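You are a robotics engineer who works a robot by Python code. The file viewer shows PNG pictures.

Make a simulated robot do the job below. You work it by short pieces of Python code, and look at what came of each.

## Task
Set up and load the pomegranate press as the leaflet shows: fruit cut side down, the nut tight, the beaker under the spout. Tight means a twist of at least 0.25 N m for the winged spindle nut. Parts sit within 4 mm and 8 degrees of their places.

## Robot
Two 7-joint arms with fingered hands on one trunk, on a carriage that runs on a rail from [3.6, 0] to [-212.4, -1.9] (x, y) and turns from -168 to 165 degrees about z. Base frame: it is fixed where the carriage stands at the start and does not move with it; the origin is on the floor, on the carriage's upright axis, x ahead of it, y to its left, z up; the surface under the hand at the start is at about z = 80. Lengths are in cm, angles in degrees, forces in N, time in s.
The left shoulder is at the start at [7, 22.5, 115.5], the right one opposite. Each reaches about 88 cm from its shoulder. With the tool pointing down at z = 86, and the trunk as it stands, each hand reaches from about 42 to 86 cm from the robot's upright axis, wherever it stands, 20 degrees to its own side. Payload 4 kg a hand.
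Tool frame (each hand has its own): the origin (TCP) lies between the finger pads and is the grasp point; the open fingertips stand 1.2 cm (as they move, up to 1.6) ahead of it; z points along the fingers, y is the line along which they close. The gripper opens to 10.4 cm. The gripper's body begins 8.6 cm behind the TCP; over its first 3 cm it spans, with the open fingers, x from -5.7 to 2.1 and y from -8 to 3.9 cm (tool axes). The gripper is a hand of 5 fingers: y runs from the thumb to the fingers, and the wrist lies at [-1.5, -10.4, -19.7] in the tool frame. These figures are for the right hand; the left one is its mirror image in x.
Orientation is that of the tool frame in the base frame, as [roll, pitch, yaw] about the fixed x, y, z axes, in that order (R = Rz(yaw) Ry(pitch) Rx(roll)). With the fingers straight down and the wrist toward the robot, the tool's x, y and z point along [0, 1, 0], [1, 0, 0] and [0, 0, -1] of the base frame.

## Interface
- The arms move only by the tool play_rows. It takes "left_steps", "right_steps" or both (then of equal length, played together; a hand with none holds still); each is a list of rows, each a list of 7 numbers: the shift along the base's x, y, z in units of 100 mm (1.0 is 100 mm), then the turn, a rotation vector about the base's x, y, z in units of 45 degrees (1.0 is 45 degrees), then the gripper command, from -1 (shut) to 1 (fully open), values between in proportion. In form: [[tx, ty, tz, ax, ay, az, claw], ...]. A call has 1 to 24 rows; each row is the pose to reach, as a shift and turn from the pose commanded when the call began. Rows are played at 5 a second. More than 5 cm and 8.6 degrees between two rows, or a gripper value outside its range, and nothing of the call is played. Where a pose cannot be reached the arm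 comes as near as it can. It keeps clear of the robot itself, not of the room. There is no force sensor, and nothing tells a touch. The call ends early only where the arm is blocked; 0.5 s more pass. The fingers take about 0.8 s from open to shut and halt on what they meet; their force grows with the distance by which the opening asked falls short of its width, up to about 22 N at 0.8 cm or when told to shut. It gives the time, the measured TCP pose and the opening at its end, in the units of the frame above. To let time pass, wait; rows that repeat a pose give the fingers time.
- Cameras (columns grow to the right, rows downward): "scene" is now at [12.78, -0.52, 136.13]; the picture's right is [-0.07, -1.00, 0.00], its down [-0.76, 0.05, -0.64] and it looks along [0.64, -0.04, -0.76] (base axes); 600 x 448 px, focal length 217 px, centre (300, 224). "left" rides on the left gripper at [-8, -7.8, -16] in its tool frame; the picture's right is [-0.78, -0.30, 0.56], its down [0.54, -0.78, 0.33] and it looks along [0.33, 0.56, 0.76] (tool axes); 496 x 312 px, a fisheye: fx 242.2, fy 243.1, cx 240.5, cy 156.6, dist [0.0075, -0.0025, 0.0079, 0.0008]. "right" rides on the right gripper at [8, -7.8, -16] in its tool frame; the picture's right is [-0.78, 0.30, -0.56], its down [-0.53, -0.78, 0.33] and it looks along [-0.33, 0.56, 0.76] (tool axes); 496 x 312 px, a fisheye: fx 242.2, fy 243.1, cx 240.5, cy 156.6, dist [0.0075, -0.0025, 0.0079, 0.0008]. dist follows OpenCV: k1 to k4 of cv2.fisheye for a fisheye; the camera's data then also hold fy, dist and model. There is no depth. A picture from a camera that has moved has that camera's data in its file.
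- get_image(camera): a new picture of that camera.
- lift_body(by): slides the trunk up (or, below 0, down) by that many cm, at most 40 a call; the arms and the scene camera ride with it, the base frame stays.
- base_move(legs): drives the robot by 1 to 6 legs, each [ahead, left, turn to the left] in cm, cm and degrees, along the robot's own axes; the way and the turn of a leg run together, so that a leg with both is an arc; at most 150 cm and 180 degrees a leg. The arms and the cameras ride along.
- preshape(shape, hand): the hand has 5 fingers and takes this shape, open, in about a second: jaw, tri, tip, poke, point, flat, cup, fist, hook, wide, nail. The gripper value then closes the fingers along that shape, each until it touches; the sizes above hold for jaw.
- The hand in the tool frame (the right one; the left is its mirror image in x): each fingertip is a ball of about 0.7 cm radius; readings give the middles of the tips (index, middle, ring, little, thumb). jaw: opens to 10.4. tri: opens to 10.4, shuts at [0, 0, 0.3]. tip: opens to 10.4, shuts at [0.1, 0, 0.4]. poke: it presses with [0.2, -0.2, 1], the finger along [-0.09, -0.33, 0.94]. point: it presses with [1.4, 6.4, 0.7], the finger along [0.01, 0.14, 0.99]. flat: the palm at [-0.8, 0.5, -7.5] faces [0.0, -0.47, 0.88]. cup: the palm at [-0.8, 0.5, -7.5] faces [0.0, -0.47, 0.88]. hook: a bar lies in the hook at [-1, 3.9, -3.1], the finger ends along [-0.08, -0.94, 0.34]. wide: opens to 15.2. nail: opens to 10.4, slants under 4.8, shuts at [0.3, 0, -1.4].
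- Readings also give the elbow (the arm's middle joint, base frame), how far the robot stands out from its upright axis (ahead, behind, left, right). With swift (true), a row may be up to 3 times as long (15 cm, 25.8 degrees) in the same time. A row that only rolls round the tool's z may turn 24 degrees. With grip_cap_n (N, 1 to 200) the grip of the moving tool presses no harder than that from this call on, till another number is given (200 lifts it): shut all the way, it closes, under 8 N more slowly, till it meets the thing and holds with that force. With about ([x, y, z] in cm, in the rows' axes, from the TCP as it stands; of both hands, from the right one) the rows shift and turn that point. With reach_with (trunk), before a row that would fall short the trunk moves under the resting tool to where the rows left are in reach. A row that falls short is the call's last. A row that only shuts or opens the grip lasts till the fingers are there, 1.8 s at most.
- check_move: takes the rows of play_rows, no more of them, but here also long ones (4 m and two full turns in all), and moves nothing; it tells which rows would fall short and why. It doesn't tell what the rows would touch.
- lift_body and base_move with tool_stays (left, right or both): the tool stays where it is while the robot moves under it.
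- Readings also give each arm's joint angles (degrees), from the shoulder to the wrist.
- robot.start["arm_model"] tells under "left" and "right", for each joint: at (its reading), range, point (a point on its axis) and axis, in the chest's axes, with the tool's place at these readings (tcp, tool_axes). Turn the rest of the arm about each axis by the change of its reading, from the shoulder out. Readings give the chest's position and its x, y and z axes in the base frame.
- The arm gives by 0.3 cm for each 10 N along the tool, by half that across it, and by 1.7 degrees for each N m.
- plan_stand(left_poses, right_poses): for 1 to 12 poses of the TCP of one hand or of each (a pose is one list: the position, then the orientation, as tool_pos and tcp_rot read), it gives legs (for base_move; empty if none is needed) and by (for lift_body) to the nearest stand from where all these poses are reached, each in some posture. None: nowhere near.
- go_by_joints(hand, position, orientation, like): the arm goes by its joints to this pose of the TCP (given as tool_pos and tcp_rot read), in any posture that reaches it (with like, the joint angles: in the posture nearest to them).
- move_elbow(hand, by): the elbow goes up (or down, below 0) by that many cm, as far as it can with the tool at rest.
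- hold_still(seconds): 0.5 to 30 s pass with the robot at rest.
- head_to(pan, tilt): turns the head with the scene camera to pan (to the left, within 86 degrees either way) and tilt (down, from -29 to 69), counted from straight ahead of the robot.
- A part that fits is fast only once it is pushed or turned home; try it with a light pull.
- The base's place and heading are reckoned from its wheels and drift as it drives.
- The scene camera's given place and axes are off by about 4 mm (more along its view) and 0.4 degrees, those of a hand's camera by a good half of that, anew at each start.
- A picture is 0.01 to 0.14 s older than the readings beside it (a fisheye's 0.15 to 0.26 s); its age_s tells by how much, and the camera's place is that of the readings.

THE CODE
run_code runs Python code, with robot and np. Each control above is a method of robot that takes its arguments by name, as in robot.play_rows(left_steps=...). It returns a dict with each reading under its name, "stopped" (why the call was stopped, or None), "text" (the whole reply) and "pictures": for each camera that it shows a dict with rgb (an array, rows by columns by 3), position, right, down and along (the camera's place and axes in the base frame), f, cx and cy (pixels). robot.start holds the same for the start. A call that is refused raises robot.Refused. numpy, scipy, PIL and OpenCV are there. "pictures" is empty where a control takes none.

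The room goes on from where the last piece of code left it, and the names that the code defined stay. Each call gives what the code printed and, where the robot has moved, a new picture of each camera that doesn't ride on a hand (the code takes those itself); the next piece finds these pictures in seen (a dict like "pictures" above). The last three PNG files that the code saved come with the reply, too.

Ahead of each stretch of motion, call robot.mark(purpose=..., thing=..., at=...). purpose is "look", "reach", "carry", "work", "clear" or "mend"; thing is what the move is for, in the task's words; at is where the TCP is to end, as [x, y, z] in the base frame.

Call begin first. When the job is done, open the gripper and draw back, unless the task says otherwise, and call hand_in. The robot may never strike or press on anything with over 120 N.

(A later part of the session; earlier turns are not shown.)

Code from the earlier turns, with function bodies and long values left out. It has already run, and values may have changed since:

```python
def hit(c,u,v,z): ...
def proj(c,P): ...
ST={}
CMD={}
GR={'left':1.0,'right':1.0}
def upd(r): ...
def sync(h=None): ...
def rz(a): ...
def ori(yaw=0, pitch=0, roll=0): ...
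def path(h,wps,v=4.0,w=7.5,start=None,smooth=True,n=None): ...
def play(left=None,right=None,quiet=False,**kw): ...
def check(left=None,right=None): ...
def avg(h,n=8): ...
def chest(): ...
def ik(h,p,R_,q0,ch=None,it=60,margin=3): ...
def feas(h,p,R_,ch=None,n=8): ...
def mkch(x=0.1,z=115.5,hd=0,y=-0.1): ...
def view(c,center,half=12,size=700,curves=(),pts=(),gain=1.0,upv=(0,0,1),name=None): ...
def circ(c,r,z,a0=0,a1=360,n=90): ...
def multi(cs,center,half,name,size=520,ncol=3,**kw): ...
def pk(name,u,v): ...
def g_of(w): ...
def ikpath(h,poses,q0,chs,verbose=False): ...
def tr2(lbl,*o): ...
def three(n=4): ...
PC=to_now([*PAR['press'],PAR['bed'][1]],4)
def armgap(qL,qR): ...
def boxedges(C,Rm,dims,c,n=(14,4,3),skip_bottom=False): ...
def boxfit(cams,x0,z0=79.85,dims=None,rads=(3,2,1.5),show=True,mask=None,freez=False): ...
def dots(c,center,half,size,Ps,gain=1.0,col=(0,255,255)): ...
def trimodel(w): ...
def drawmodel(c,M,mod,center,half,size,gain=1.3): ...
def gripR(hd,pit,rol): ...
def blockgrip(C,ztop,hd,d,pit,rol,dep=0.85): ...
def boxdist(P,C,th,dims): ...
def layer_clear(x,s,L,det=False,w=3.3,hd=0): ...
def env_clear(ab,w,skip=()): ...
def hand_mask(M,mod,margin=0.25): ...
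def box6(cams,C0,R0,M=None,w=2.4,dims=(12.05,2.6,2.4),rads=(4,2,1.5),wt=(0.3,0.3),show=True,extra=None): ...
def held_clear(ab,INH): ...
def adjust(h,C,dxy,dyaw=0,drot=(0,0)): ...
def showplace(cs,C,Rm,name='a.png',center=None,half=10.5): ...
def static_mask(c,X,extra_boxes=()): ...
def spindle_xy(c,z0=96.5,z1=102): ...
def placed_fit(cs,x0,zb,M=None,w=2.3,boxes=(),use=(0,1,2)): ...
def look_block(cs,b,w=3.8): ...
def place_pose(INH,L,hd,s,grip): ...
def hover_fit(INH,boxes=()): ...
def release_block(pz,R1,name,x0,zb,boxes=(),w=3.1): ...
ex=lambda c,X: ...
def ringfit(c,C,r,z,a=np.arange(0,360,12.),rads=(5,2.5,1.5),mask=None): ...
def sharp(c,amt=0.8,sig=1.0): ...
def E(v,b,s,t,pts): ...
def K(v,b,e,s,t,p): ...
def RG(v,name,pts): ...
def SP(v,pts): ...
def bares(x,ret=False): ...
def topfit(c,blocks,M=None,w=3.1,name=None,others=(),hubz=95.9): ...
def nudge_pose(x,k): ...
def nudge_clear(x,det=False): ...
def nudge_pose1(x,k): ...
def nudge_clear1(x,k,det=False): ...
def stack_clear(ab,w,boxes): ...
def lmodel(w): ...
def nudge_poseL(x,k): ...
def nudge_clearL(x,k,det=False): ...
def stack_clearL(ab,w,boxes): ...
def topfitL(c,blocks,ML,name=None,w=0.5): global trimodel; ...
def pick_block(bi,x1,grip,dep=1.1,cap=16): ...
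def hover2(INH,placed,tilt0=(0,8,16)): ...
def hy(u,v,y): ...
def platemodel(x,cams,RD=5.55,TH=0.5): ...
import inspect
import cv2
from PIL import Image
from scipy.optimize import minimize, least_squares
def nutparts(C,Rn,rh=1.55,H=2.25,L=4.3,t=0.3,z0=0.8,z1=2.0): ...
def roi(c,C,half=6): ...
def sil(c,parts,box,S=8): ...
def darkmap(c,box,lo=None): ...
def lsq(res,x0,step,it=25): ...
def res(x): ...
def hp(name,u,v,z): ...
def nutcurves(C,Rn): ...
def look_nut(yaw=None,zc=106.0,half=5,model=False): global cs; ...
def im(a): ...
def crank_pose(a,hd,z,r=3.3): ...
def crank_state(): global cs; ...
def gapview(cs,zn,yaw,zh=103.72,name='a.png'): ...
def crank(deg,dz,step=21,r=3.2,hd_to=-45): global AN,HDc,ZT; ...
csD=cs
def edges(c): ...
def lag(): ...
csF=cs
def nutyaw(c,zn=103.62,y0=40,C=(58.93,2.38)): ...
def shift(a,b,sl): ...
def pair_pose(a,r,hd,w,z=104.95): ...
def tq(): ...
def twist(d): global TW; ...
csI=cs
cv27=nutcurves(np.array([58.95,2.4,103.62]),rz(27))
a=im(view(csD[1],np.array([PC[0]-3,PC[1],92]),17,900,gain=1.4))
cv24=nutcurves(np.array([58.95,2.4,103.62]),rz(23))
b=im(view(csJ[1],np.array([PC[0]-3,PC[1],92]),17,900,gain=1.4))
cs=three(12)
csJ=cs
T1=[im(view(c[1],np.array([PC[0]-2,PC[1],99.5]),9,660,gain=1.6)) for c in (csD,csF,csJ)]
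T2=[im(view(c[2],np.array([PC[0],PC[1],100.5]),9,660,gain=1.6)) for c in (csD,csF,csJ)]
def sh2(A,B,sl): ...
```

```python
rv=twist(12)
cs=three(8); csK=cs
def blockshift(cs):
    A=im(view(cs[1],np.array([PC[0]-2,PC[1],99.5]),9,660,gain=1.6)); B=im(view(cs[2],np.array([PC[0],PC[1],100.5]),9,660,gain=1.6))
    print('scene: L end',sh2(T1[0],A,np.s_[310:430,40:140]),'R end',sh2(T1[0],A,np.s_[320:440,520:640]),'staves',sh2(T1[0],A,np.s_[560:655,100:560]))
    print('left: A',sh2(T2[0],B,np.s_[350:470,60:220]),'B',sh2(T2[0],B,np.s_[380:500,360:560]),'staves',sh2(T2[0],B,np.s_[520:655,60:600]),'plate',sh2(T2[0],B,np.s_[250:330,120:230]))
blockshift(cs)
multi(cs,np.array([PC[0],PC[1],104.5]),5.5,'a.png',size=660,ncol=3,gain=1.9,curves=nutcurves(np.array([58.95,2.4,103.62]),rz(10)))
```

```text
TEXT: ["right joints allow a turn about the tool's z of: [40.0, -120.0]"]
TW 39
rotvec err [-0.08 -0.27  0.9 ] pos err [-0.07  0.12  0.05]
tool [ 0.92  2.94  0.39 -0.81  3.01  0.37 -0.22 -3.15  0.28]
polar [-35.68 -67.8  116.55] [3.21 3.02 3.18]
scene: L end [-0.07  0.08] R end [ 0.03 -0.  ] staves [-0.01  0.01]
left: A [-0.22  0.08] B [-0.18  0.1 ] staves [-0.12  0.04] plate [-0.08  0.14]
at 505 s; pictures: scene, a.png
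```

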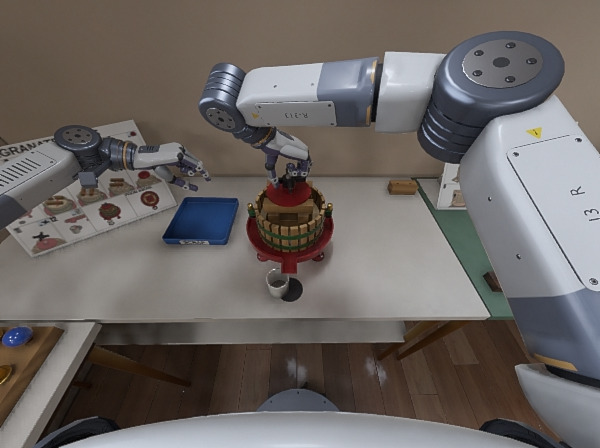

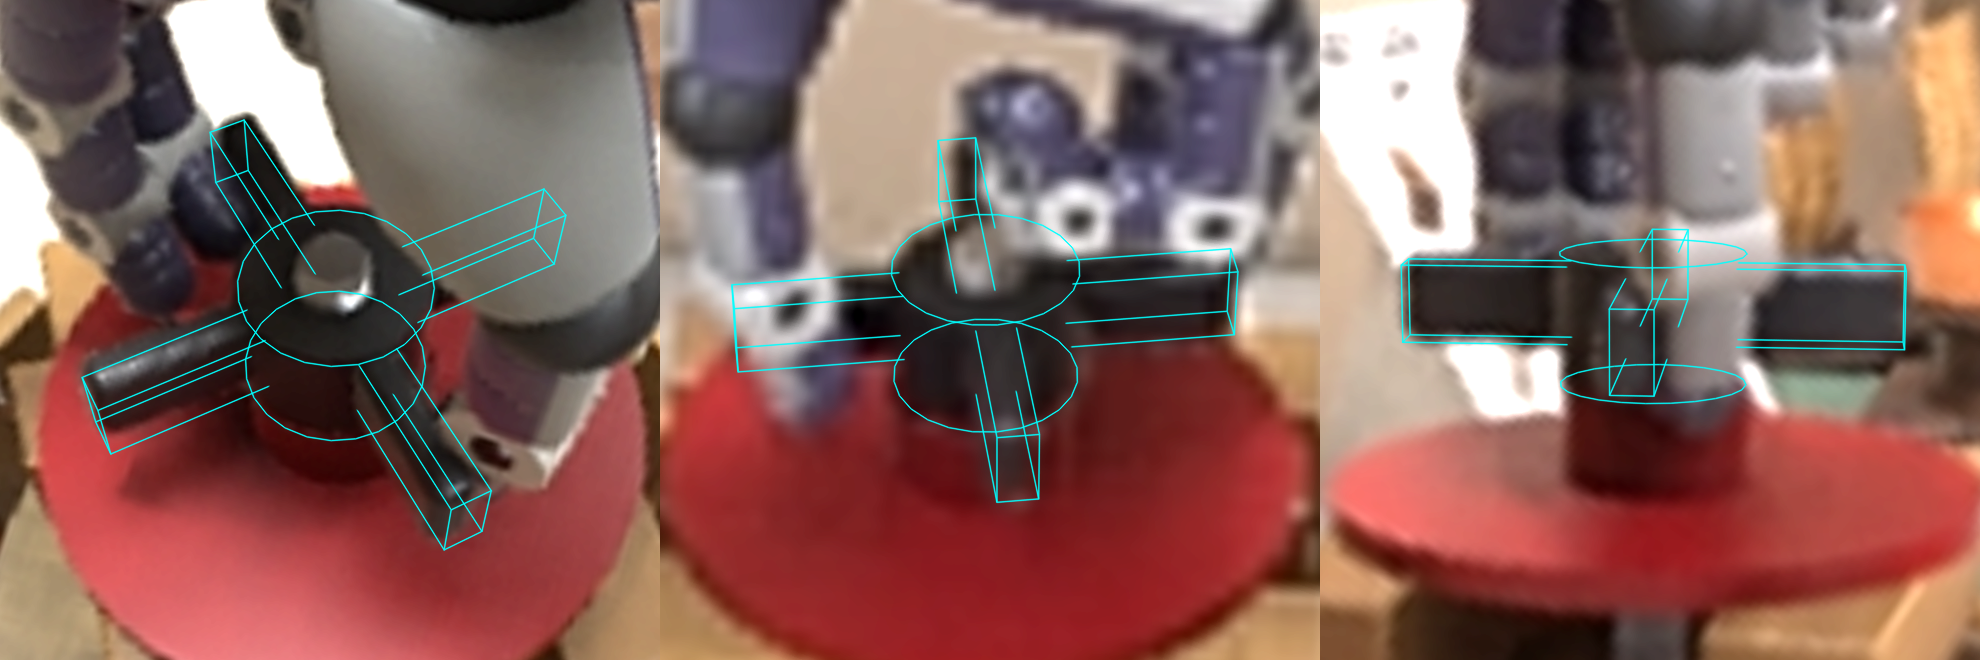

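```python
rv=twist(11)
cs=three(8); csL=cs
blockshift(cs)
multi(cs,np.array([PC[0],PC[1],104.5]),5.5,'a.png',size=660,ncol=3,gain=1.9,curves=nutcurves(np.array([58.95,2.4,103.62]),rz(0)))
```

```text
TEXT: ["right joints allow a turn about the tool's z of: [30.0, -130.0]"]
TW 50
rotvec err [-0.06 -0.13  1.6 ] pos err [-0.05 -0.01 -0.1 ]
tool [ 0.92  2.94  0.39 -0.81  3.01  0.37 -0.22 -3.15  0.28]
polar [-47.54 -78.51 106.87] [3.31 3.15 3.04]
scene: L end [-0.07  0.08] R end [ 0.03 -0.01] staves [0.01 0.  ]
left: A [-0.21  0.1 ] B [-0.18  0.1 ] staves [-0.11  0.04] plate [-0.09  0.16]
at 507 s; pictures: scene, a.png
```

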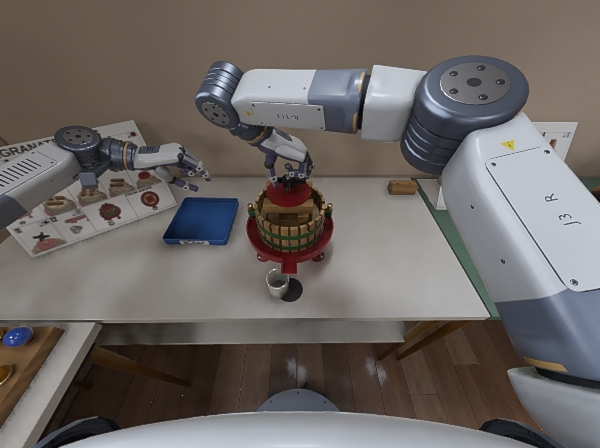

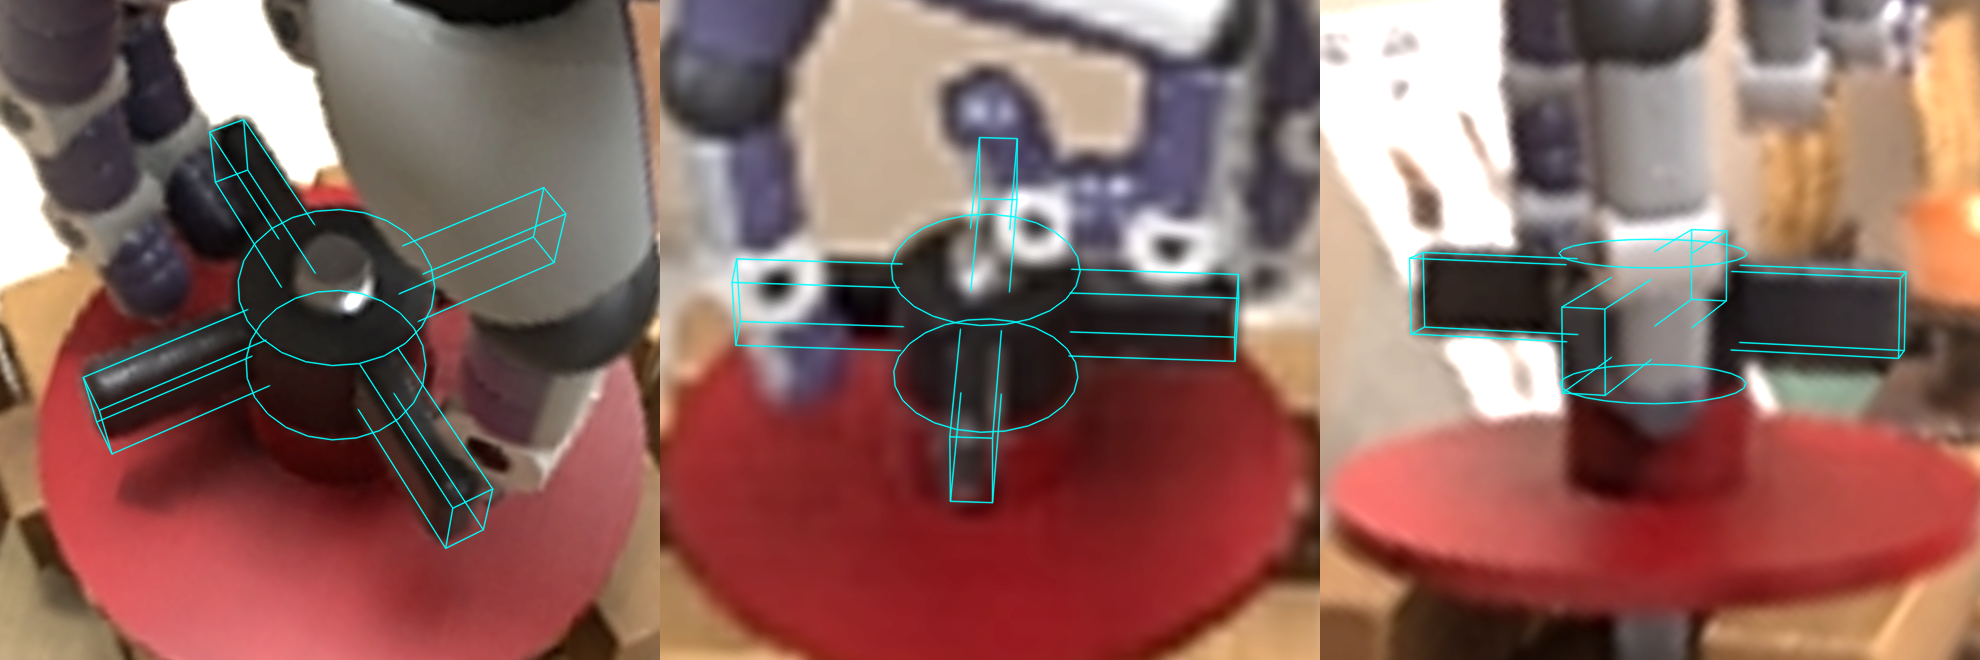

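```python
sc=avg('scene',20); lc=avg('left',12); SBK=sc; LBK=lc
multi([sc,lc],np.array([43,4,83.0]),9,'a.png',size=900,ncol=2,gain=1.4,curves=[circ([43.05,2.2],3.47,79.95)])
Image.fromarray(lc['rgb']).resize((992,624)).save('b.png')
```

```text
at 507 s; pictures: a.png, b.png
```

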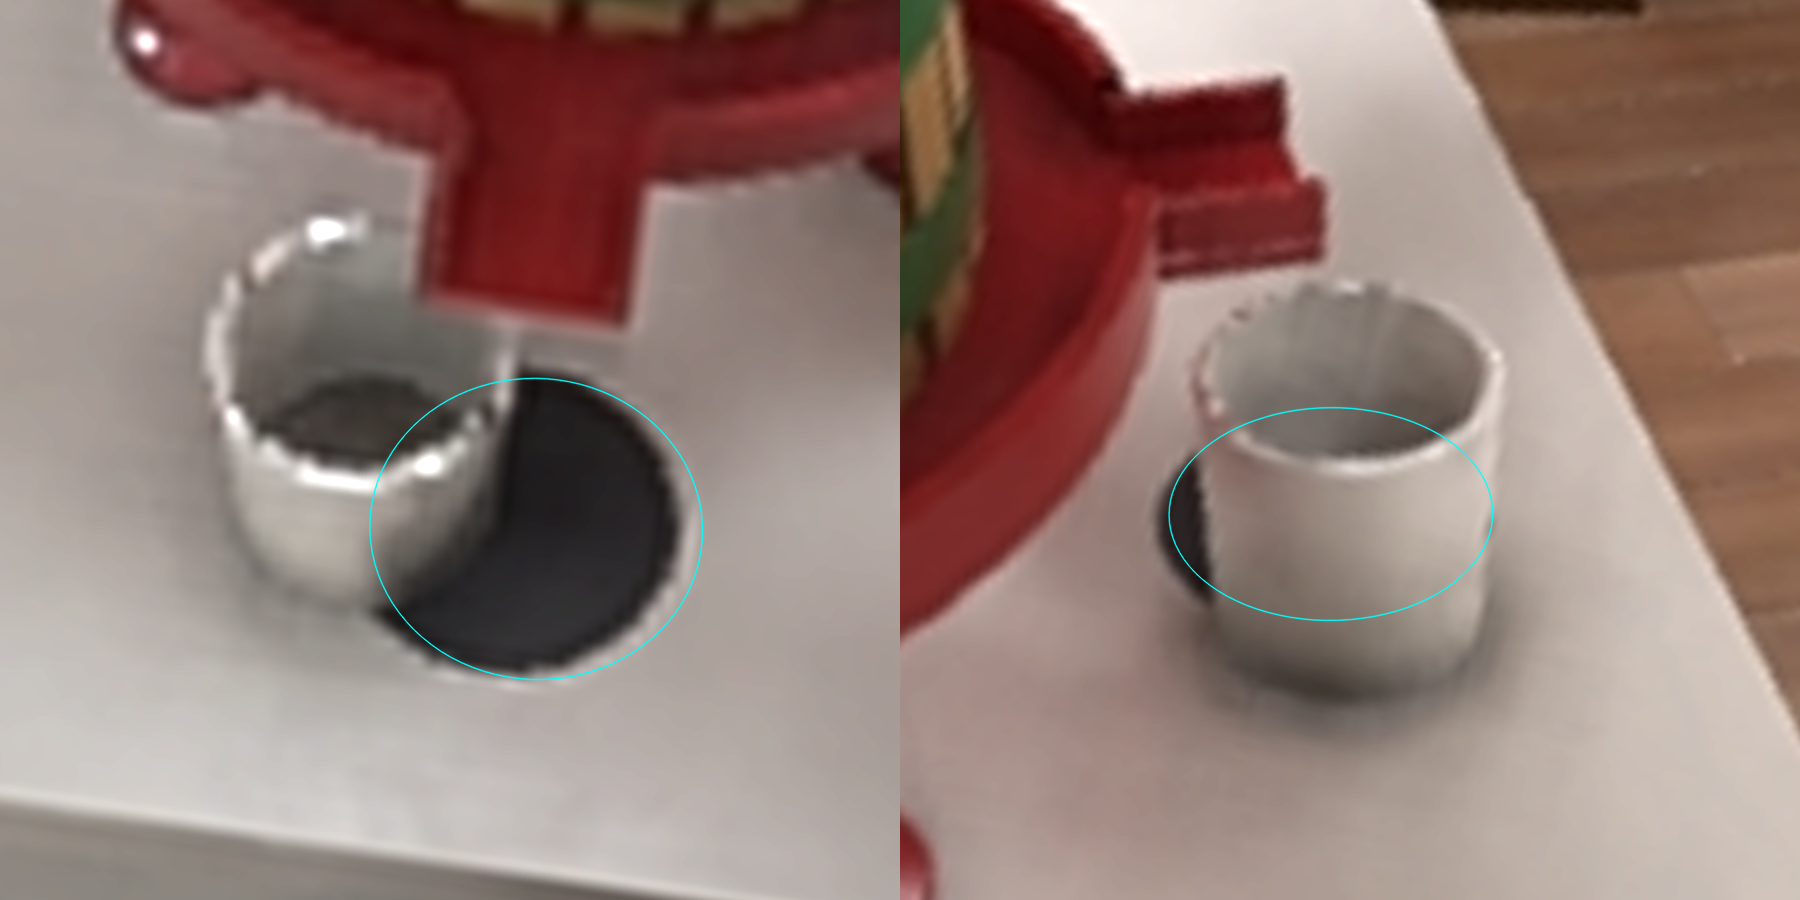

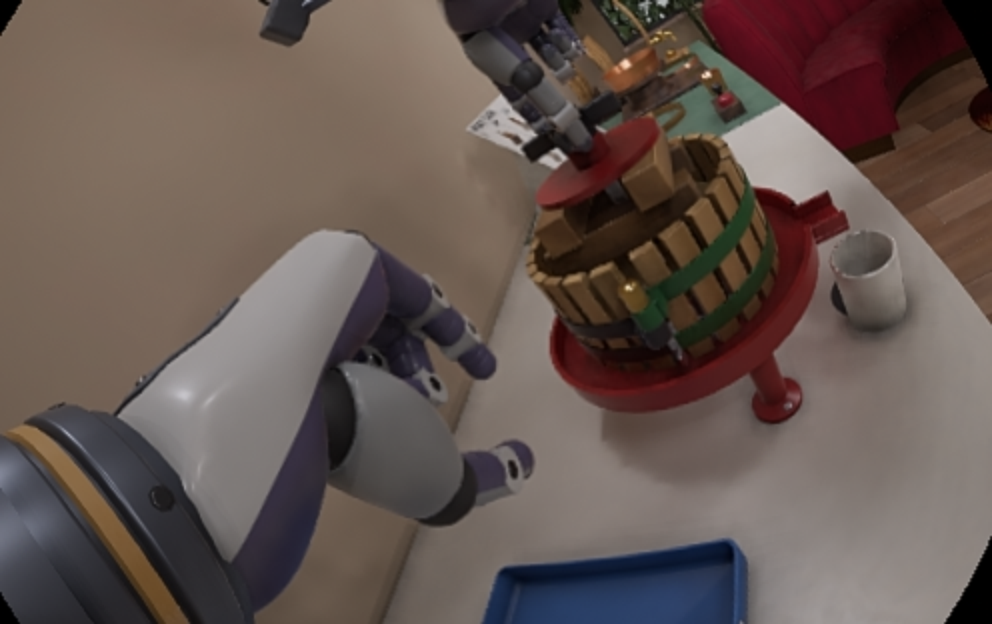

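```python
def pts(name,L): return [pk(name,u,v) for u,v in L]
# rim (middle of the bright lip)
rimS=pts('a.png',[(325,231),(262,266),(228,300),(214,345),(233,418),(275,455),(340,478),(428,463),(480,415),(506,355)])
rimL=pts('a.png',[(1350,289),(1240,316),(1203,375),(1225,425),(1290,459),(1360,466),(1440,445),(1485,400),(1494,357),(1450,308)])
def fitcirc(obs,z):
    P=np.array([hit(c,u,v,z)[:2] for c,u,v in obs])
    s=least_squares(lambda x:np.hypot(*(P-x[:2]).T)-x[2],[P[:,0].mean(),P[:,1].mean(),3]); return s.x,np.abs(s.fun).max()
for z in (85.6,86.0,86.4,86.8): print(z,fitcirc(rimS,z),fitcirc(rimL,z))
coS=pts('a.png',[(522,371),(580,380),(630,410),(665,460),(680,520),(668,585),(630,635),(570,666),(510,673),(440,660),(385,620)])
for z in (79.85,80.1): print('coaster',z,fitcirc(coS,z))
coL=pts('a.png',[(1195,458),(1168,487),(1158,522),(1170,565),(1205,597)])
print([hit(c,u,v,79.9)[:2] for c,u,v in coL])
# spout corners
for lbl,a_,b_ in [('near-left top',(418,292),(1326,181)),('near-right top',(630,322),(1284,77))]:
    tr2(lbl,pk('a.png',*a_),pk('a.png',*b_))
print(hit(*pk('a.png',1324,258),88.0))
print('base front S',hit(*pk('a.png',345,612),79.85),'base front L',hit(*pk('a.png',1345,700),79.85))
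```

```text
85.6 (array([43.58,  5.87,  2.78]), np.float64(0.07692930763665284)) (array([43.2 ,  4.79,  2.78]), np.float64(0.08994432205736214))
86.0 (array([43.37,  5.82,  2.76]), np.float64(0.07633063594943712)) (array([43.3 ,  5.3 ,  2.73]), np.float64(0.08854929567655301))
86.4 (array([43.16,  5.78,  2.73]), np.float64(0.07573196432951246)) (array([43.41,  5.81,  2.69]), np.float64(0.08715426941574478))
86.8 (array([42.95,  5.73,  2.71]), np.float64(0.07513329264287538)) (array([43.52,  6.32,  2.65]), np.float64(0.08575924318145711))
coaster 79.85 (array([43.18,  2.7 ,  3.53]), np.float64(0.04508404179782666))
coaster 80.1 (array([43.07,  2.68,  3.52]), np.float64(0.04488682375931319))
[array([45.64, -0.11]), array([46.36,  0.74]), array([46.74,  1.84]), array([46.69,  3.24]), array([46.12,  4.35])]
near-left top [43.23  4.44 89.46] 2.1
near-right top [43.26  0.56 89.38] 2.0
[43.58  4.4  88.  ]
base front S [40.55  5.82 79.85] base front L [43.9   7.76 79.85]
at 507 s; pictures: none, as the robot has not moved
```

```python
BK0=np.array([43.28,5.78]); BK1=np.array([43.18,2.62])
def bk_ori(hd,tilt):
    y=np.array([np.cos(np.radians(hd)),np.sin(np.radians(hd)),0]); az=np.radians(hd-90); t=np.radians(tilt)
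    z=np.array([np.sin(t)*np.cos(az),np.sin(t)*np.sin(az),-np.cos(t)])
    return np.c_[np.cross(y,z),y,z]
def ltri(w):
    P,r,i=trimodel(w); P=P.copy(); P[:,0]*=-1; return P,r,i
def press_clear(p,R_,w,bk=None):
    P,r,i=ltri(w); Q=p+P@R_.T
    rad=np.hypot(Q[:,0]-PC[0],Q[:,1]-PC[1])
    def cyl(rad,R0,z0,z1):
        a=rad-R0; b=np.maximum(z0-Q[:,2],Q[:,2]-z1)
        return np.where((a>0)&(b>0),np.hypot(a,b),np.maximum(a,b))-r
    pan=cyl(rad,12.7,87.4,90).min(); bas=min(cyl(rad,12.5,88,99).min(),cyl(rad,7.5,88,106.5).min())
    lo=np.array([43.2,0.45,87.7]); hi=np.array([47,4.55,89.6])
    sp=(np.linalg.norm(np.maximum(np.maximum(lo-Q,Q-hi),0),axis=1)-r).min()
    tb=(Q[:,2]-r-79.85).min()
    out=[pan,bas,sp,tb]
    if bk is not None:
        d=cyl(np.hypot(Q[:,0]-bk[0],Q[:,1]-bk[1]),2.88,79,86.4)
        m=~np.isin(i,[2,3,9]); out+= [d[m].min(),d[~m].min()]
    return np.round(out,2)
print(chest())
for hd in (45,60,75,90):
    for tilt in (25,35,45):
        R_=bk_ori(hd,tilt)
        p0_=np.r_[BK0,83.9]-0.35*R_[:,2]; p1_=np.r_[BK1,84.4]-0.35*R_[:,2]
        f=feas('left',p1_,R_)
        print(hd,tilt,press_clear(p0_,R_,8.0,BK0),press_clear(p1_,R_,5.6,BK1),press_clear(p1_-[0,0,.5],R_,7.5), f if not isinstance(f,(list,tuple)) else [np.round(x,0) if isinstance(x,np.ndarray) else x for x in f[:2]])
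```

```text
(array([  3.27,   0.1 , 116.13]), array([[ 1.  ,  0.01,  0.  ],
       [-0.01,  1.  ,  0.  ],
       [-0.  , -0.  ,  1.  ]]))
45 25 [1.05 1.47 3.58 2.99 0.58 1.02] [ 0.13  0.51  0.59  3.49  0.48 -0.18] [0.01 0.42 0.72 2.99] [array([ 10.,   7., -54., 131., 149., 112., -88.]), np.float64(0.008339256911998437)]
45 35 [1.45 1.95 3.88 2.86 0.96 1.02] [ 0.48  0.96  0.97  3.36  0.57 -0.18] [0.46 0.98 1.42 2.86] [array([ 25.,  22., -72., 134., 161., 111., -58.]), np.float64(0.004519953037655603)]
45 45 [1.77 2.33 4.1  2.75 1.17 1.02] [ 0.84  1.36  1.31  3.25  0.65 -0.18] [0.9  1.45 1.99 2.75] [array([ 37.,  29., -89., 135., 161., 107., -36.]), np.float64(0.01988449815725248)]
60 25 [2.27 2.69 2.76 2.99 0.58 1.02] [ 1.08  1.51  0.77  3.49  0.48 -0.18] [1.15 1.56 0.85 2.99] [array([  1.,  -6., -50., 126., 129., 112., -90.]), np.float64(0.007093673303810919)]
60 35 [2.61 3.09 3.14 2.86 0.96 1.02] [ 1.41  1.91  1.36  3.36  0.57 -0.18] [1.55 2.04 1.5  2.86] [array([  7.,   6., -59., 128., 137., 112., -71.]), np.float64(0.0016295248327970423)]
60 45 [2.81 3.37 3.42 2.75 1.17 1.02] [ 1.7   2.22  1.7   3.25  0.65 -0.18] [1.86 2.42 2.15 2.75] [array([ 16.,  16., -71., 130., 141., 112., -50.]), np.float64(0.004737795822739849)]
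75 25 [3.54 3.92 1.72 2.99 0.58 1.02] [ 2.1   2.52  0.94  3.49  0.48 -0.18] [2.33 2.74 0.99 2.99] [array([ -3., -16., -46., 119., 116., 112., -84.]), np.float64(0.004238954671790368)]
75 35 [3.71 4.21 2.21 2.86 0.96 1.02] [ 2.36  2.84  1.53  3.36  0.57 -0.18] [2.65 3.15 1.78 2.86] [array([ -1.,  -7., -53., 121., 119., 111., -71.]), np.float64(0.00019699616440575895)]
75 45 [3.74 4.3  2.61 2.75 1.17 1.02] [ 2.49  3.04  1.79  3.25  0.65 -0.18] [2.85 3.4  2.37 2.75] [array([  1.,   0., -60., 122., 120., 109., -58.]), np.float64(0.0011978400302357813)]
90 25 [3.39 2.99 0.58 2.99 0.58 1.02] [ 3.08  3.52  1.25  3.49  0.48 -0.18] [3.53 3.88 1.34 2.99] [array([  88.,   -1., -114.,  111., -104.,  112.,   34.]), np.float64(0.0165332757374714)]
90 35 [3.7  4.17 1.14 2.86 0.96 1.02] [ 3.19  3.7   1.7   3.36  0.57 -0.18] [3.69 4.2  2.12 2.86] [array([ -5., -19., -48., 113., 106., 111., -66.]), np.float64(0.0007547779143986929)]
90 45 [3.87 4.42 1.69 2.75 1.17 1.02] [ 3.19  3.74  1.96  3.25  0.65 -0.18] [3.72 4.28 2.65 2.75] [array([ -3., -11., -55., 113., 108., 112., -54.]), np.float64(0.005291848668559556)]
at 507 s; pictures: none, as the robot has not moved
```

```python
print([ (np.round(j['at']),j['range']) for j in robot.start['arm_model']['left']['joints']] if 'joints' in robot.start['arm_model']['left'] else robot.start['arm_model']['left'].keys())
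print({k:v for k,v in ST.items() if 'joint' in k})
def quietcheck(**kw):
    import io,contextlib
    f=io.StringIO()
    with contextlib.redirect_stdout(f): r=check(**kw)
    return r['text'].split('\n')[0][:260]
g8=g_of(8.4)
for hd,tilt in ((45,35),(60,35),(60,45),(75,40),(90,40),(60,55),(75,55)):
    R_=bk_ori(hd,tilt)
    p0_=np.r_[BK0,83.9]-0.35*R_[:,2]; p1_=np.r_[BK1,84.4]-0.35*R_[:,2]
    wp=[(np.array([50,27,101.]),bk_ori(-10,5),g8),(p0_-9*R_[:,2]+[0,3,1],R_,g8),(p0_,R_,g8),(p1_,R_,g8)]
    rows=path('left',wp,v=6,w=12)
    print(hd,tilt,len(rows),quietcheck(left=rows))
```

```text
dict_keys(['at', 'range', 'point', 'axis', 'slides', 'tcp', 'tool_axes'])
{'left_joint angles': [75.7, 63.8, -74.5, 81.7, 147.7, -59.8, -74.7], 'right_joint angles': [108.2, -5.2, -100.6, 68.4, -93.2, 114.1, -43.2], "left joints allow a turn about the tool's z of": [120.0, -40.0], "right joints allow a turn about the tool's z of": [30.0, -130.0]}
45 35 14 left hand would fall short: row 8, 9, 10, 11, 12, 13, 14 (row 8: joint 4 at its end (1 is at the shoulder); short by 0.5 cm and 1.0 degrees; another posture of the arm reaches the last pose; with reach_with the robot looks for a place from which the rows are i
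60 35 15 left hand would fall short: row 8, 9, 10, 11, 12, 13, 14, 15 (row 8: joint 4 at its end (1 is at the shoulder); short by 0.4 cm and 1.0 degrees; another posture of the arm reaches the last pose; with reach_with the robot looks for a place from which the rows a
60 45 15 left hand would fall short: row 8, 9, 10, 11, 12, 13, 14, 15 (row 8: joint 4 at its end (1 is at the shoulder); short by 1.2 cm and 4.0 degrees; another posture of the arm reaches the last pose; with reach_with the robot looks for a place from which the rows a
75 40 16 left hand would fall short: row 8, 9, 10, 11, 12, 13, 14, 15, 16 (row 8: joint 4 at its end (1 is at the shoulder); short by 0.7 cm and 3.0 degrees; another posture of the arm reaches the last pose; with reach_with the robot looks for a place from which the ro
90 40 17 left hand would fall short: row 8, 9, 10, 11, 12, 13, 14, 15, 16, 17 (row 8: joint 4 at its end (1 is at the shoulder); short by 0.6 cm and 2.0 degrees; the last pose is in reach with the trunk moved by 5.0 cm; with reach_with the robot looks for a place from 
60 55 16 left hand would fall short: row 9, 10, 11, 12, 13, 14, 15, 16 (row 9: joint 4 at its end (1 is at the shoulder); short by 3.2 cm and 12.0 degrees; another posture of the arm reaches the last pose; with reach_with the robot looks for a place from which the rows
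75 55 17 left hand would fall short: row 8, 9, 10, 11, 12, 13, 14, 15, 16, 17 (row 8: joint 4 at its end (1 is at the shoulder); short by 0.4 cm and 1.0 degrees; another posture of the arm reaches the last pose; with reach_with the robot looks for a place from which th
at 507 s; pictures: scene
```

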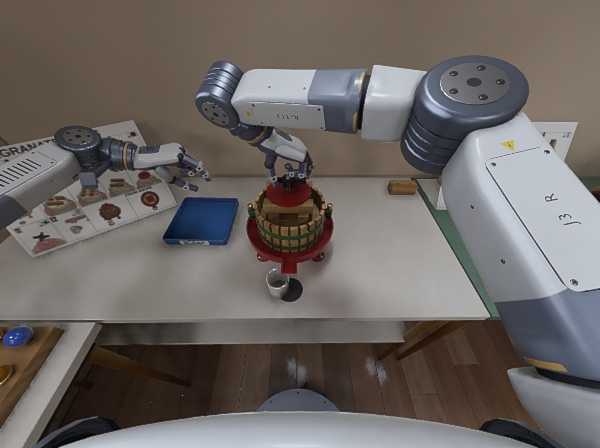

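```python
am=robot.start['arm_model']
print(am['left']['range']); print(am['right']['range'])
qL=np.array(ST['left_joint angles']); qR=np.array(ST['right_joint angles'])
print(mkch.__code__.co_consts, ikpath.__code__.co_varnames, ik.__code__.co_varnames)
R_=bk_ori(60,35); p0_=np.r_[BK0,83.9]-0.35*R_[:,2]; p1_=np.r_[BK1,84.4]-0.35*R_[:,2]
wp=[(np.array([50,27,101.]),bk_ori(-10,5),g8),(p0_-6*R_[:,2]+[0,3,1],R_,g8),(p0_,R_,g8),(p1_,R_,g8)]
rows=path('left',wp,v=3,w=6)
o=ikpath('left',[(r[0],r[1]) for r in rows],qL,[mkch(3.3-15*min(1,k/10),116) for k in range(len(rows))],verbose=True)
print(o)
```

```text
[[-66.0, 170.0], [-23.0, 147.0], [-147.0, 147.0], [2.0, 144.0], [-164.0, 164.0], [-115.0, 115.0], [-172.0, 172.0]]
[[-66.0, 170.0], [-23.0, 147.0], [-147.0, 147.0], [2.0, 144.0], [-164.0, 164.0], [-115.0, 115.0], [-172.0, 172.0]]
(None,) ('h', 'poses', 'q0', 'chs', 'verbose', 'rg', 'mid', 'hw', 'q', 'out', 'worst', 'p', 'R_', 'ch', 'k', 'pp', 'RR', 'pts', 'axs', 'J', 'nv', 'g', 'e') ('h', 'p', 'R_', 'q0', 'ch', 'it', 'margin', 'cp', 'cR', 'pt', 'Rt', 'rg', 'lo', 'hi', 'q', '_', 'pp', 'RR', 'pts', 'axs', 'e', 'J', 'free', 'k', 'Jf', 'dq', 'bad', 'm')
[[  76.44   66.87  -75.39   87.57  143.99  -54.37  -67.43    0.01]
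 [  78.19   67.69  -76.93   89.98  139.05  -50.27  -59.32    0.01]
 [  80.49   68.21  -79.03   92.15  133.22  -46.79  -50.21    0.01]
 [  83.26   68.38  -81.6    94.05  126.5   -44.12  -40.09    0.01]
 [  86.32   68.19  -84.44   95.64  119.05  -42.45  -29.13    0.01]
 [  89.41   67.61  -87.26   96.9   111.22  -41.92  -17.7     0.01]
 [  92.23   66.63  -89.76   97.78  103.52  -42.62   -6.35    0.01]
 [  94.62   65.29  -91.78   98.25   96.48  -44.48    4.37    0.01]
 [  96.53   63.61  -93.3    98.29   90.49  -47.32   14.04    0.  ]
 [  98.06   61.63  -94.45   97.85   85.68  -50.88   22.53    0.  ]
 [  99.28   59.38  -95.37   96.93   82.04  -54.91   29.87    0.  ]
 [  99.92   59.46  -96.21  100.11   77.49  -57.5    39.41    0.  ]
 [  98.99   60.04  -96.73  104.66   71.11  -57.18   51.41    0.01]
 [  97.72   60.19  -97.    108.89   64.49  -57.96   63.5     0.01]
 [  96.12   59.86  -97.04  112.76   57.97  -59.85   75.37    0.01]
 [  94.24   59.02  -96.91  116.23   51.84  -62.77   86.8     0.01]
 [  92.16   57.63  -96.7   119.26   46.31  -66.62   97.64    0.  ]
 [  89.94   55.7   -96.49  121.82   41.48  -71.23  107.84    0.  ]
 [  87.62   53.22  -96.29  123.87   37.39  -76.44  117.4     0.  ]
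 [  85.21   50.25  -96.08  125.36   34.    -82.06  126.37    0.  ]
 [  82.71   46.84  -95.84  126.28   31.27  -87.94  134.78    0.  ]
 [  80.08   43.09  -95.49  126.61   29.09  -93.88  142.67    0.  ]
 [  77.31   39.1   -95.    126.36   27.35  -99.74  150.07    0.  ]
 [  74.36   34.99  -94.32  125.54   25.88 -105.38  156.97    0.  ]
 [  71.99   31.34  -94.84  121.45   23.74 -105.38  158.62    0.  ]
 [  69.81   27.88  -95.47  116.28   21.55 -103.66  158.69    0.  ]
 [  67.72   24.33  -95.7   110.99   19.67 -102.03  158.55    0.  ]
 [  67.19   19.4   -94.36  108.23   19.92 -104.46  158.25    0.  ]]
at 507 s; pictures: none, as the robot has not moved
```

```python
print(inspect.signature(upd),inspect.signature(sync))
robot.mark(purpose='clear',thing='winged spindle nut',at=[58,-22,97])
rows=[pair_pose(151-t,3.05,-22-t,4.5) for t in (45,40,36)]
pU,RU,gU=rows[-1]
rest=path('right',[(pU+[0,0,4.5],RU,gU,1.6),(np.array([58.5,-10,108.0]),ori(-25,0,0),gU,3.5),(np.array([58,-22,97.0]),ori(20,0,0),gU,3.5)],start=(pU,RU,gU))
print(len(rest)); print(quietcheck(right=rows+rest))
for p,R_,g in rest: print(p, end=' ')
```

```text
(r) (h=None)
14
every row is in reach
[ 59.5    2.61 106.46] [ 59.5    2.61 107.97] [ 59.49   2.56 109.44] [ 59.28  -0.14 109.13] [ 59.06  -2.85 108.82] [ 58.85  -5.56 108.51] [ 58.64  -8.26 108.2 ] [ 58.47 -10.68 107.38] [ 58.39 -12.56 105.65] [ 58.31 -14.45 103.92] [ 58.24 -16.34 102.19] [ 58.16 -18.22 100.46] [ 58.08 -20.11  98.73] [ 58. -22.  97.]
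at 507 s; pictures: scene
```

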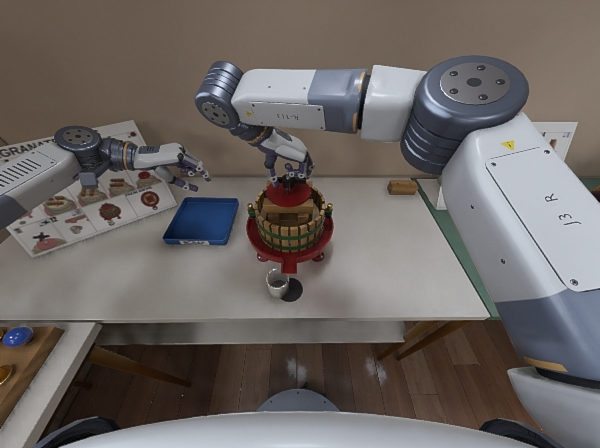

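```python
play(right=rows,quiet=True); tq()
play(right=rest)
cs=three(10); csM=cs
multi(cs[1:],np.array([PC[0],PC[1],102.0]),9,'a.png',size=900,ncol=2,gain=1.5,curves=nutcurves(np.array([58.95,2.4,103.62]),rz(0)))
blockshift(cs)
```

```text
TEXT: ["right joints allow a turn about the tool's z of: [50.0, -110.0]"]
rotvec err [-0.22 -0.02  0.8 ] pos err [-0.29 -0.04 -0.08]
tool [ 0.92  2.94  0.39 -1.14  2.78  0.42  0.65 -2.92  0.31]
polar [-37.56 -77.16 107.84] [3.12 2.96 3.02]
TEXT: ["right joints allow a turn about the tool's z of: [330.0, -20.0]"]
right t 511.2 pos [ 57.87 -21.94  96.74] err [-0.13  0.06 -0.26] rot err 0.4 w 4.33 J [107.5, 60.0, -110.9, 115.4, -109.6, 51.4, -136.3] elb [28.07, -51.06, 120.93]
scene: L end [-0.09 -0.09] R end [0.03 0.01] staves [-0.07 -0.  ]
left: A [-0.23 -0.01] B [-0.19 -0.02] staves [-0.12 -0.08] plate [-0.09  0.04]
at 511 s; pictures: scene, a.png
```

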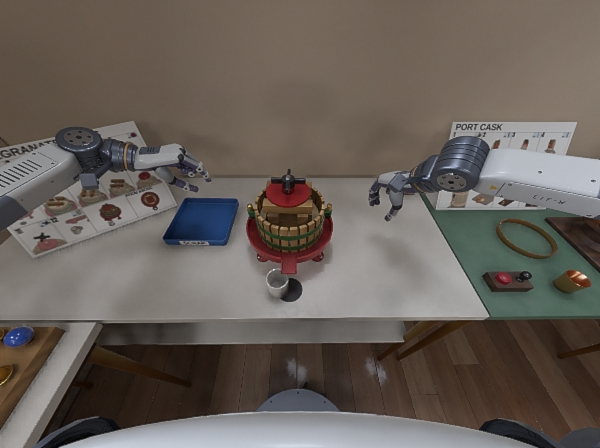

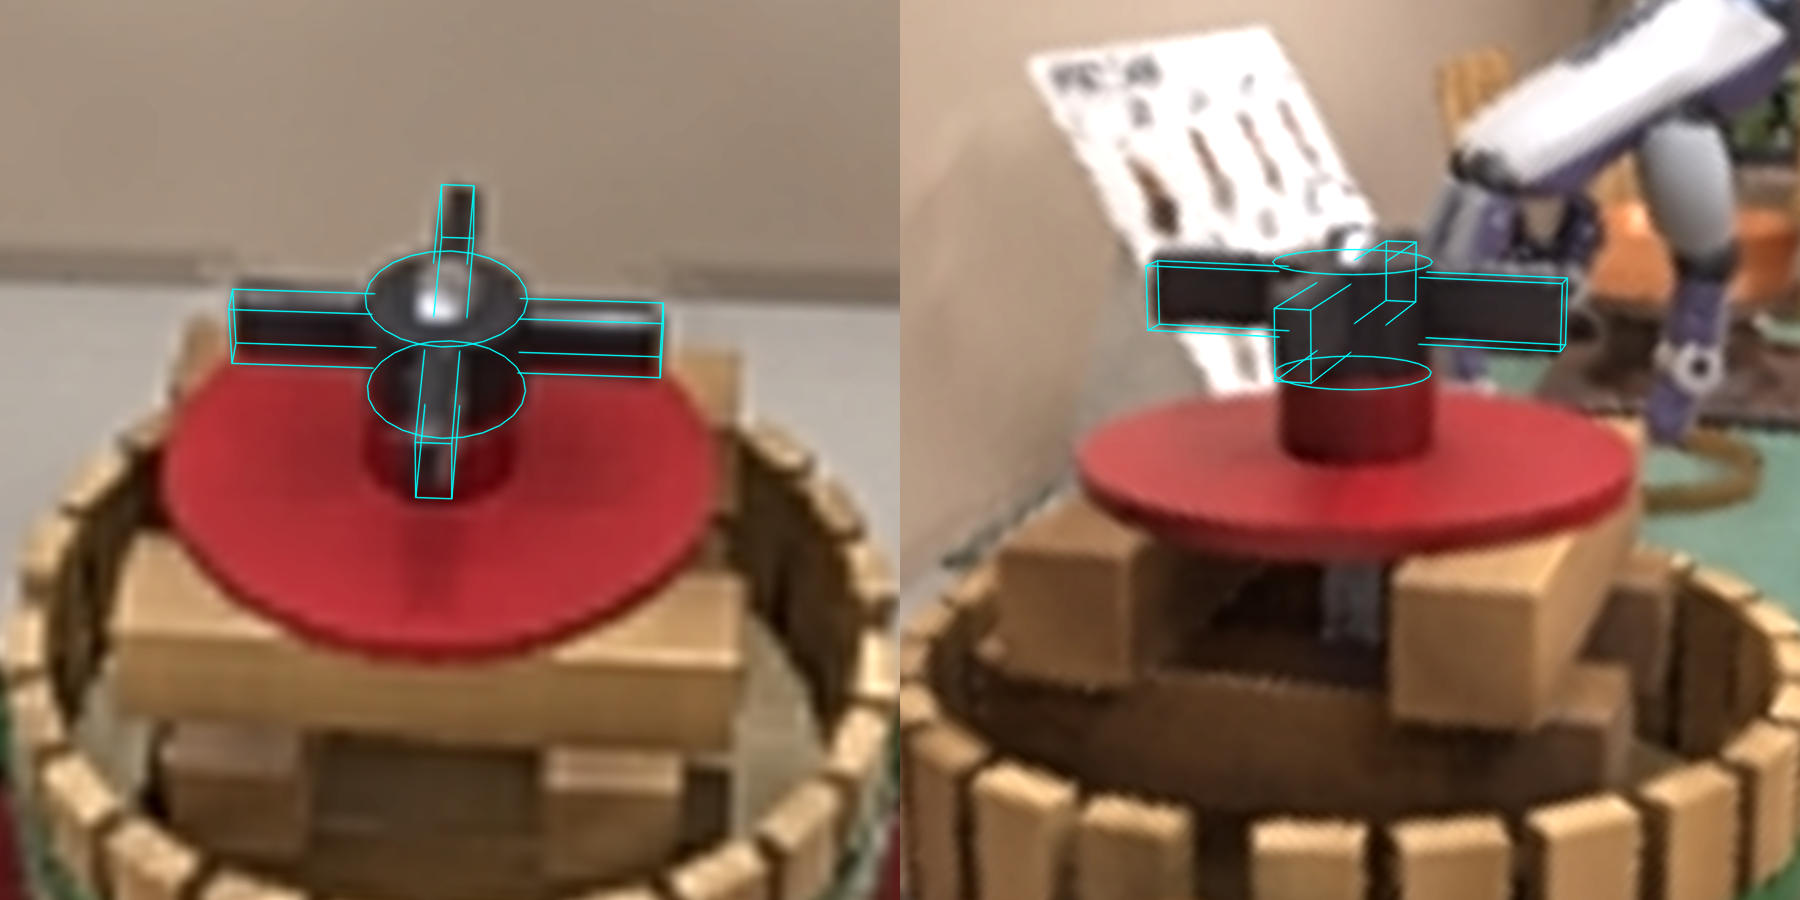

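```python
robot.mark(purpose='reach',thing='beaker',at=[43.1,5.9,84.2])
r=robot.base_move(legs=[[-15,0,0]]); upd(r); sync()
print(r['text'][:900])
print(CMD)
cs=three(14); csN=cs
cvb=[circ([43.18,2.68],3.53,79.87),circ([43.28,5.78],2.72,86.35)]
multi(cs,np.array([43,4,83.0]),8,'a.png',size=660,ncol=3,gain=1.4,curves=cvb)
```

```text
time: 513.2
left_tool_pos: [46.96, 25.1, 102.05]
left_tcp_rot: [148.2, 0.2, 16.0]
left_gripper_width: 2.63
left_shape: tip
left_fingertips: [[-0.02, 2.2, 0.48], [0.78, -0.36, -4.68], [2.47, -0.73, -5.64], [3.57, -0.78, -6.17], [-0.06, -2.31, 0.29]]
left_joint angles: [75.6, 63.8, -74.5, 81.7, 147.8, -59.7, -74.8]
left_elbow: [12.28, 51.9, 112.7]
right_tool_pos: [42.77, -22.31, 96.94]
right_tcp_rot: [179.6, 0.0, 109.6]
right_gripper_width: 4.33
right_shape: tri
right_fingertips: [[0.92, 2.94, 0.39], [-0.91, 3.02, 0.4], [-2.52, -0.7, -5.64], [-3.7, -0.79, -6.25], [0.08, -3.06, 0.3]]
right_joint angles: [107.6, 59.9, -110.9, 115.4, -109.5, 51.5, -136.2]
right_elbow: [12.12, -51.24, 121.2]
trunk travel left (down, up): [-65.8, 28.2]
robot x, y, heading: [-12.02, -0.45, -0.6]
stands out: [63.9, 222.7, 58.8, 58.4]
chest position: [-11.8, -0.12, 116.31]
chest axes: [[1.0, -0.0092, -0.0008], [0.
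{'left': (array([ 46.96,  25.1 , 102.05]), array([[ 0.96,  0.24,  0.14],
       [ 0.28, -0.82, -0.51],
       [-0.  ,  0.53, -0.85]])), 'right': (array([ 42.77, -22.31,  96.94]), array([[-0.34,  0.94,  0.01],
       [ 0.94,  0.34,  0.  ],
       [ 0.  ,  0.01, -1.  ]]))}
at 513 s; pictures: scene, a.png
```

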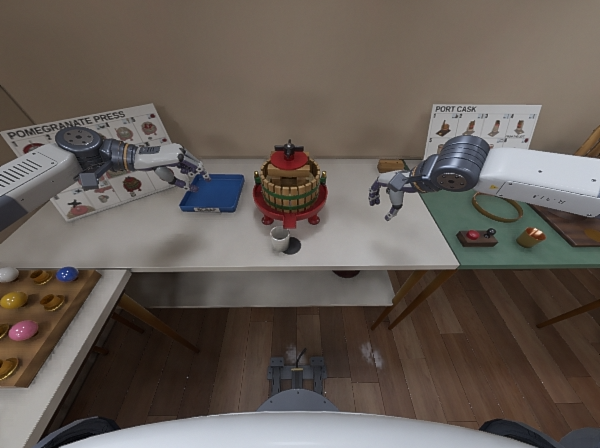

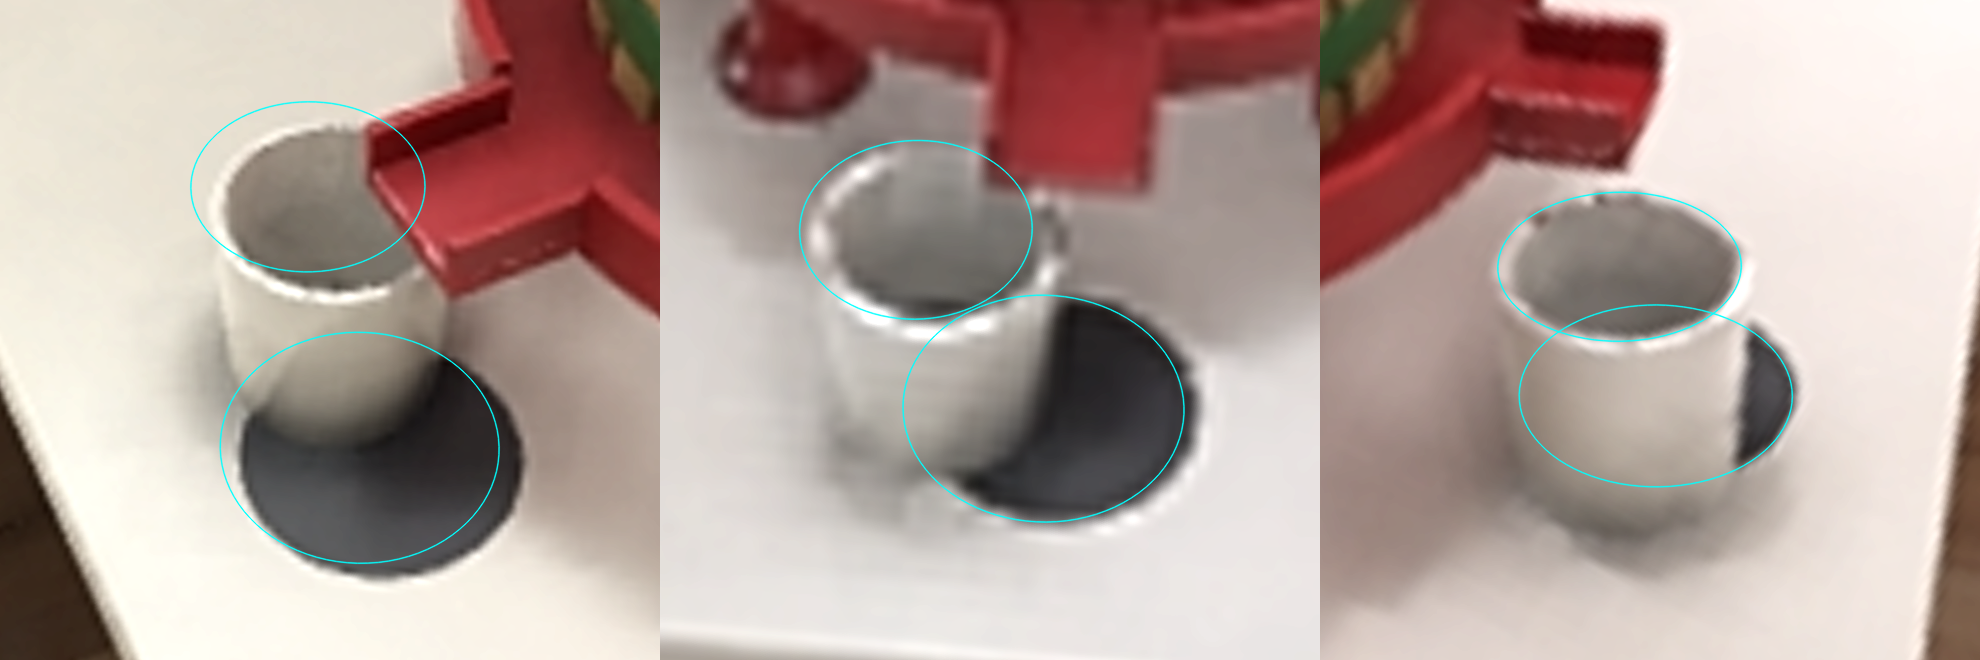

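```python
def coasterfit(c,C0,amin=-180,amax=180,z=79.88):
    # radial dark->bright edge
    g=c['rgb'].astype(np.float32).mean(2); P=[]
    from scipy.ndimage import map_coordinates
    for a in np.arange(amin,amax,6):
        rr=np.linspace(2.5,4.6,64); d=np.array([np.cos(np.radians(a)),np.sin(np.radians(a))])
        Q=proj(c,np.c_[C0[0]+rr*d[0],C0[1]+rr*d[1],np.full(64,z)])
        v=map_coordinates(g,[Q[:,1],Q[:,0]],order=3)
        lo=v[:10].mean(); hi=v[-8:].mean()
        if lo<75 and hi>lo+45 and v[:10].std()<8:
            k=np.argmax(v>(lo+hi)/2); t=((lo+hi)/2-v[k-1])/(v[k]-v[k-1])
            P.append(C0+(rr[k-1]+t*(rr[1]-rr[0]))*d)
    P=np.array(P)
    s=least_squares(lambda x:np.hypot(*(P-x[:2]).T)-x[2],[C0[0],C0[1],3.5],loss='soft_l1',f_scale=0.04)
    return s.x,len(P),np.median(np.abs(s.fun))
print('coaster R',coasterfit(cs[0],np.array([43.4,2.2]),-200,20)); print('coaster S',coasterfit(cs[1],np.array([43.1,2.3]),-190,10)); print('old S',coasterfit(SBK,np.array([43.1,2.6]),-200,10))
rimR=pts('a.png',[(335,129),(280,140),(235,170),(217,212),(235,255),(280,285),(335,295),(385,287),(420,268)])
rimS=pts('a.png',[(870,166),(830,200),(819,240),(835,285),(880,318),(930,330),(990,321),(1035,290),(1057,245)])
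rimL=pts('a.png',[(1625,193),(1560,205),(1515,238),(1504,272),(1530,315),(1580,340),(1630,346),(1690,335),(1735,303),(1747,268),(1725,225),(1680,200)])
for z in (86.2,86.35,86.5): print(z,fitcirc(rimR,z)[0],fitcirc(rimS,z)[0],fitcirc(rimL,z)[0])
baseR=pts('a.png',[(262,420),(295,440),(335,447),(375,438),(410,415),(432,385)])
print('base R',fitcirc(baseR,80.0))
tr2('spout R corner',pk('a.png',448,296),pk('a.png',1149,192))
tr2('spout L corner',pk('a.png',984,186),pk('a.png',1624,168))
```

```text
coaster R (array([43.49,  2.09,  3.57]), 37, np.float64(0.010378170985950508))
coaster S (array([43.15,  2.32,  3.53]), 34, np.float64(0.0257880212018744))
old S (array([43.19,  2.8 ,  3.56]), 35, np.float64(0.019178282867644114))
86.2 [43.51  4.9   2.61] [43.17  5.23  2.77] [43.15  5.65  2.77]
86.35 [43.44  4.77  2.6 ] [43.05  5.22  2.77] [43.1   5.84  2.75]
86.5 [43.38  4.65  2.58] [42.93  5.2   2.76] [43.05  6.03  2.73]
base R (array([43.64,  5.09,  2.61]), np.float64(0.04985724847732831))
spout R corner [43.97  0.43 87.54] 0.6
spout L corner [43.54  4.18 87.76] 0.2
at 513 s; pictures: none, as the robot has not moved
```

```python
r=robot.preshape(shape='tri',hand='left'); upd(r)
GR['left']=1.0
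print(ST.get('left_gripper_width'))
BK0=np.array([43.15,5.42]); RB=bk_ori(60,35)
pB=np.r_[BK0,83.9]-0.35*RB[:,2]
pPre=pB-5.5*RB[:,2]
g8=g_of(8.6)
wp=[(np.array([42,21,98.5]),bk_ori(-5,8),g8),(pPre-2.5*RB[:,2]+[0,0.5,0],RB,g8),(pPre,RB,g8,1.2)]
rows=path('left',wp,v=4,w=8.2); print(len(rows))
print(quietcheck(left=rows))
print(quietcheck(left=path('left',wp+[(pB,RB,g8),(pB+[0,-3,0.5],RB,g8)],v=7,w=14)))
print(np.min([press_clear(p,R_,8.6,BK0) for p,R_,g in rows],axis=0))
print(np.min([press_clear(pB-s*RB[:,2],RB,8.6,BK0) for s in np.linspace(0,5.5,12)],axis=0))
o=ikpath('left',[(r[0],r[1]) for r in rows]+[(pB,RB),(pB+[0,-3,0.5],RB)],np.array(ST['left_joint angles']),[chest()]*(len(rows)+2))
print(o[-4:]); print(min(armgap(q[:7],np.array(ST['right_joint angles'])) if np.isscalar(armgap(q[:7],np.array(ST['right_joint angles']))) else armgap(q[:7],np.array(ST['right_joint angles']))[0] for q in o))
```

```text
9.51
20
every row is in reach
every row is in reach
[4.36 4.56 4.53 7.37 4.48 2.89]
[2.55 3.04 3.36 2.86 0.96 1.32]
[[  72.53   28.97  -94.49  122.77   25.18 -109.14  160.39    0.02]
 [  71.51   27.96  -94.66  120.7    24.04 -108.18  160.08    0.02]
 [  68.06   24.46  -96.57  110.8    19.94 -101.81  159.56    0.  ]
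 [  67.52   19.48  -95.06  107.83   20.28 -104.15  159.1     0.  ]]
13.4
at 514 s; pictures: scene
```

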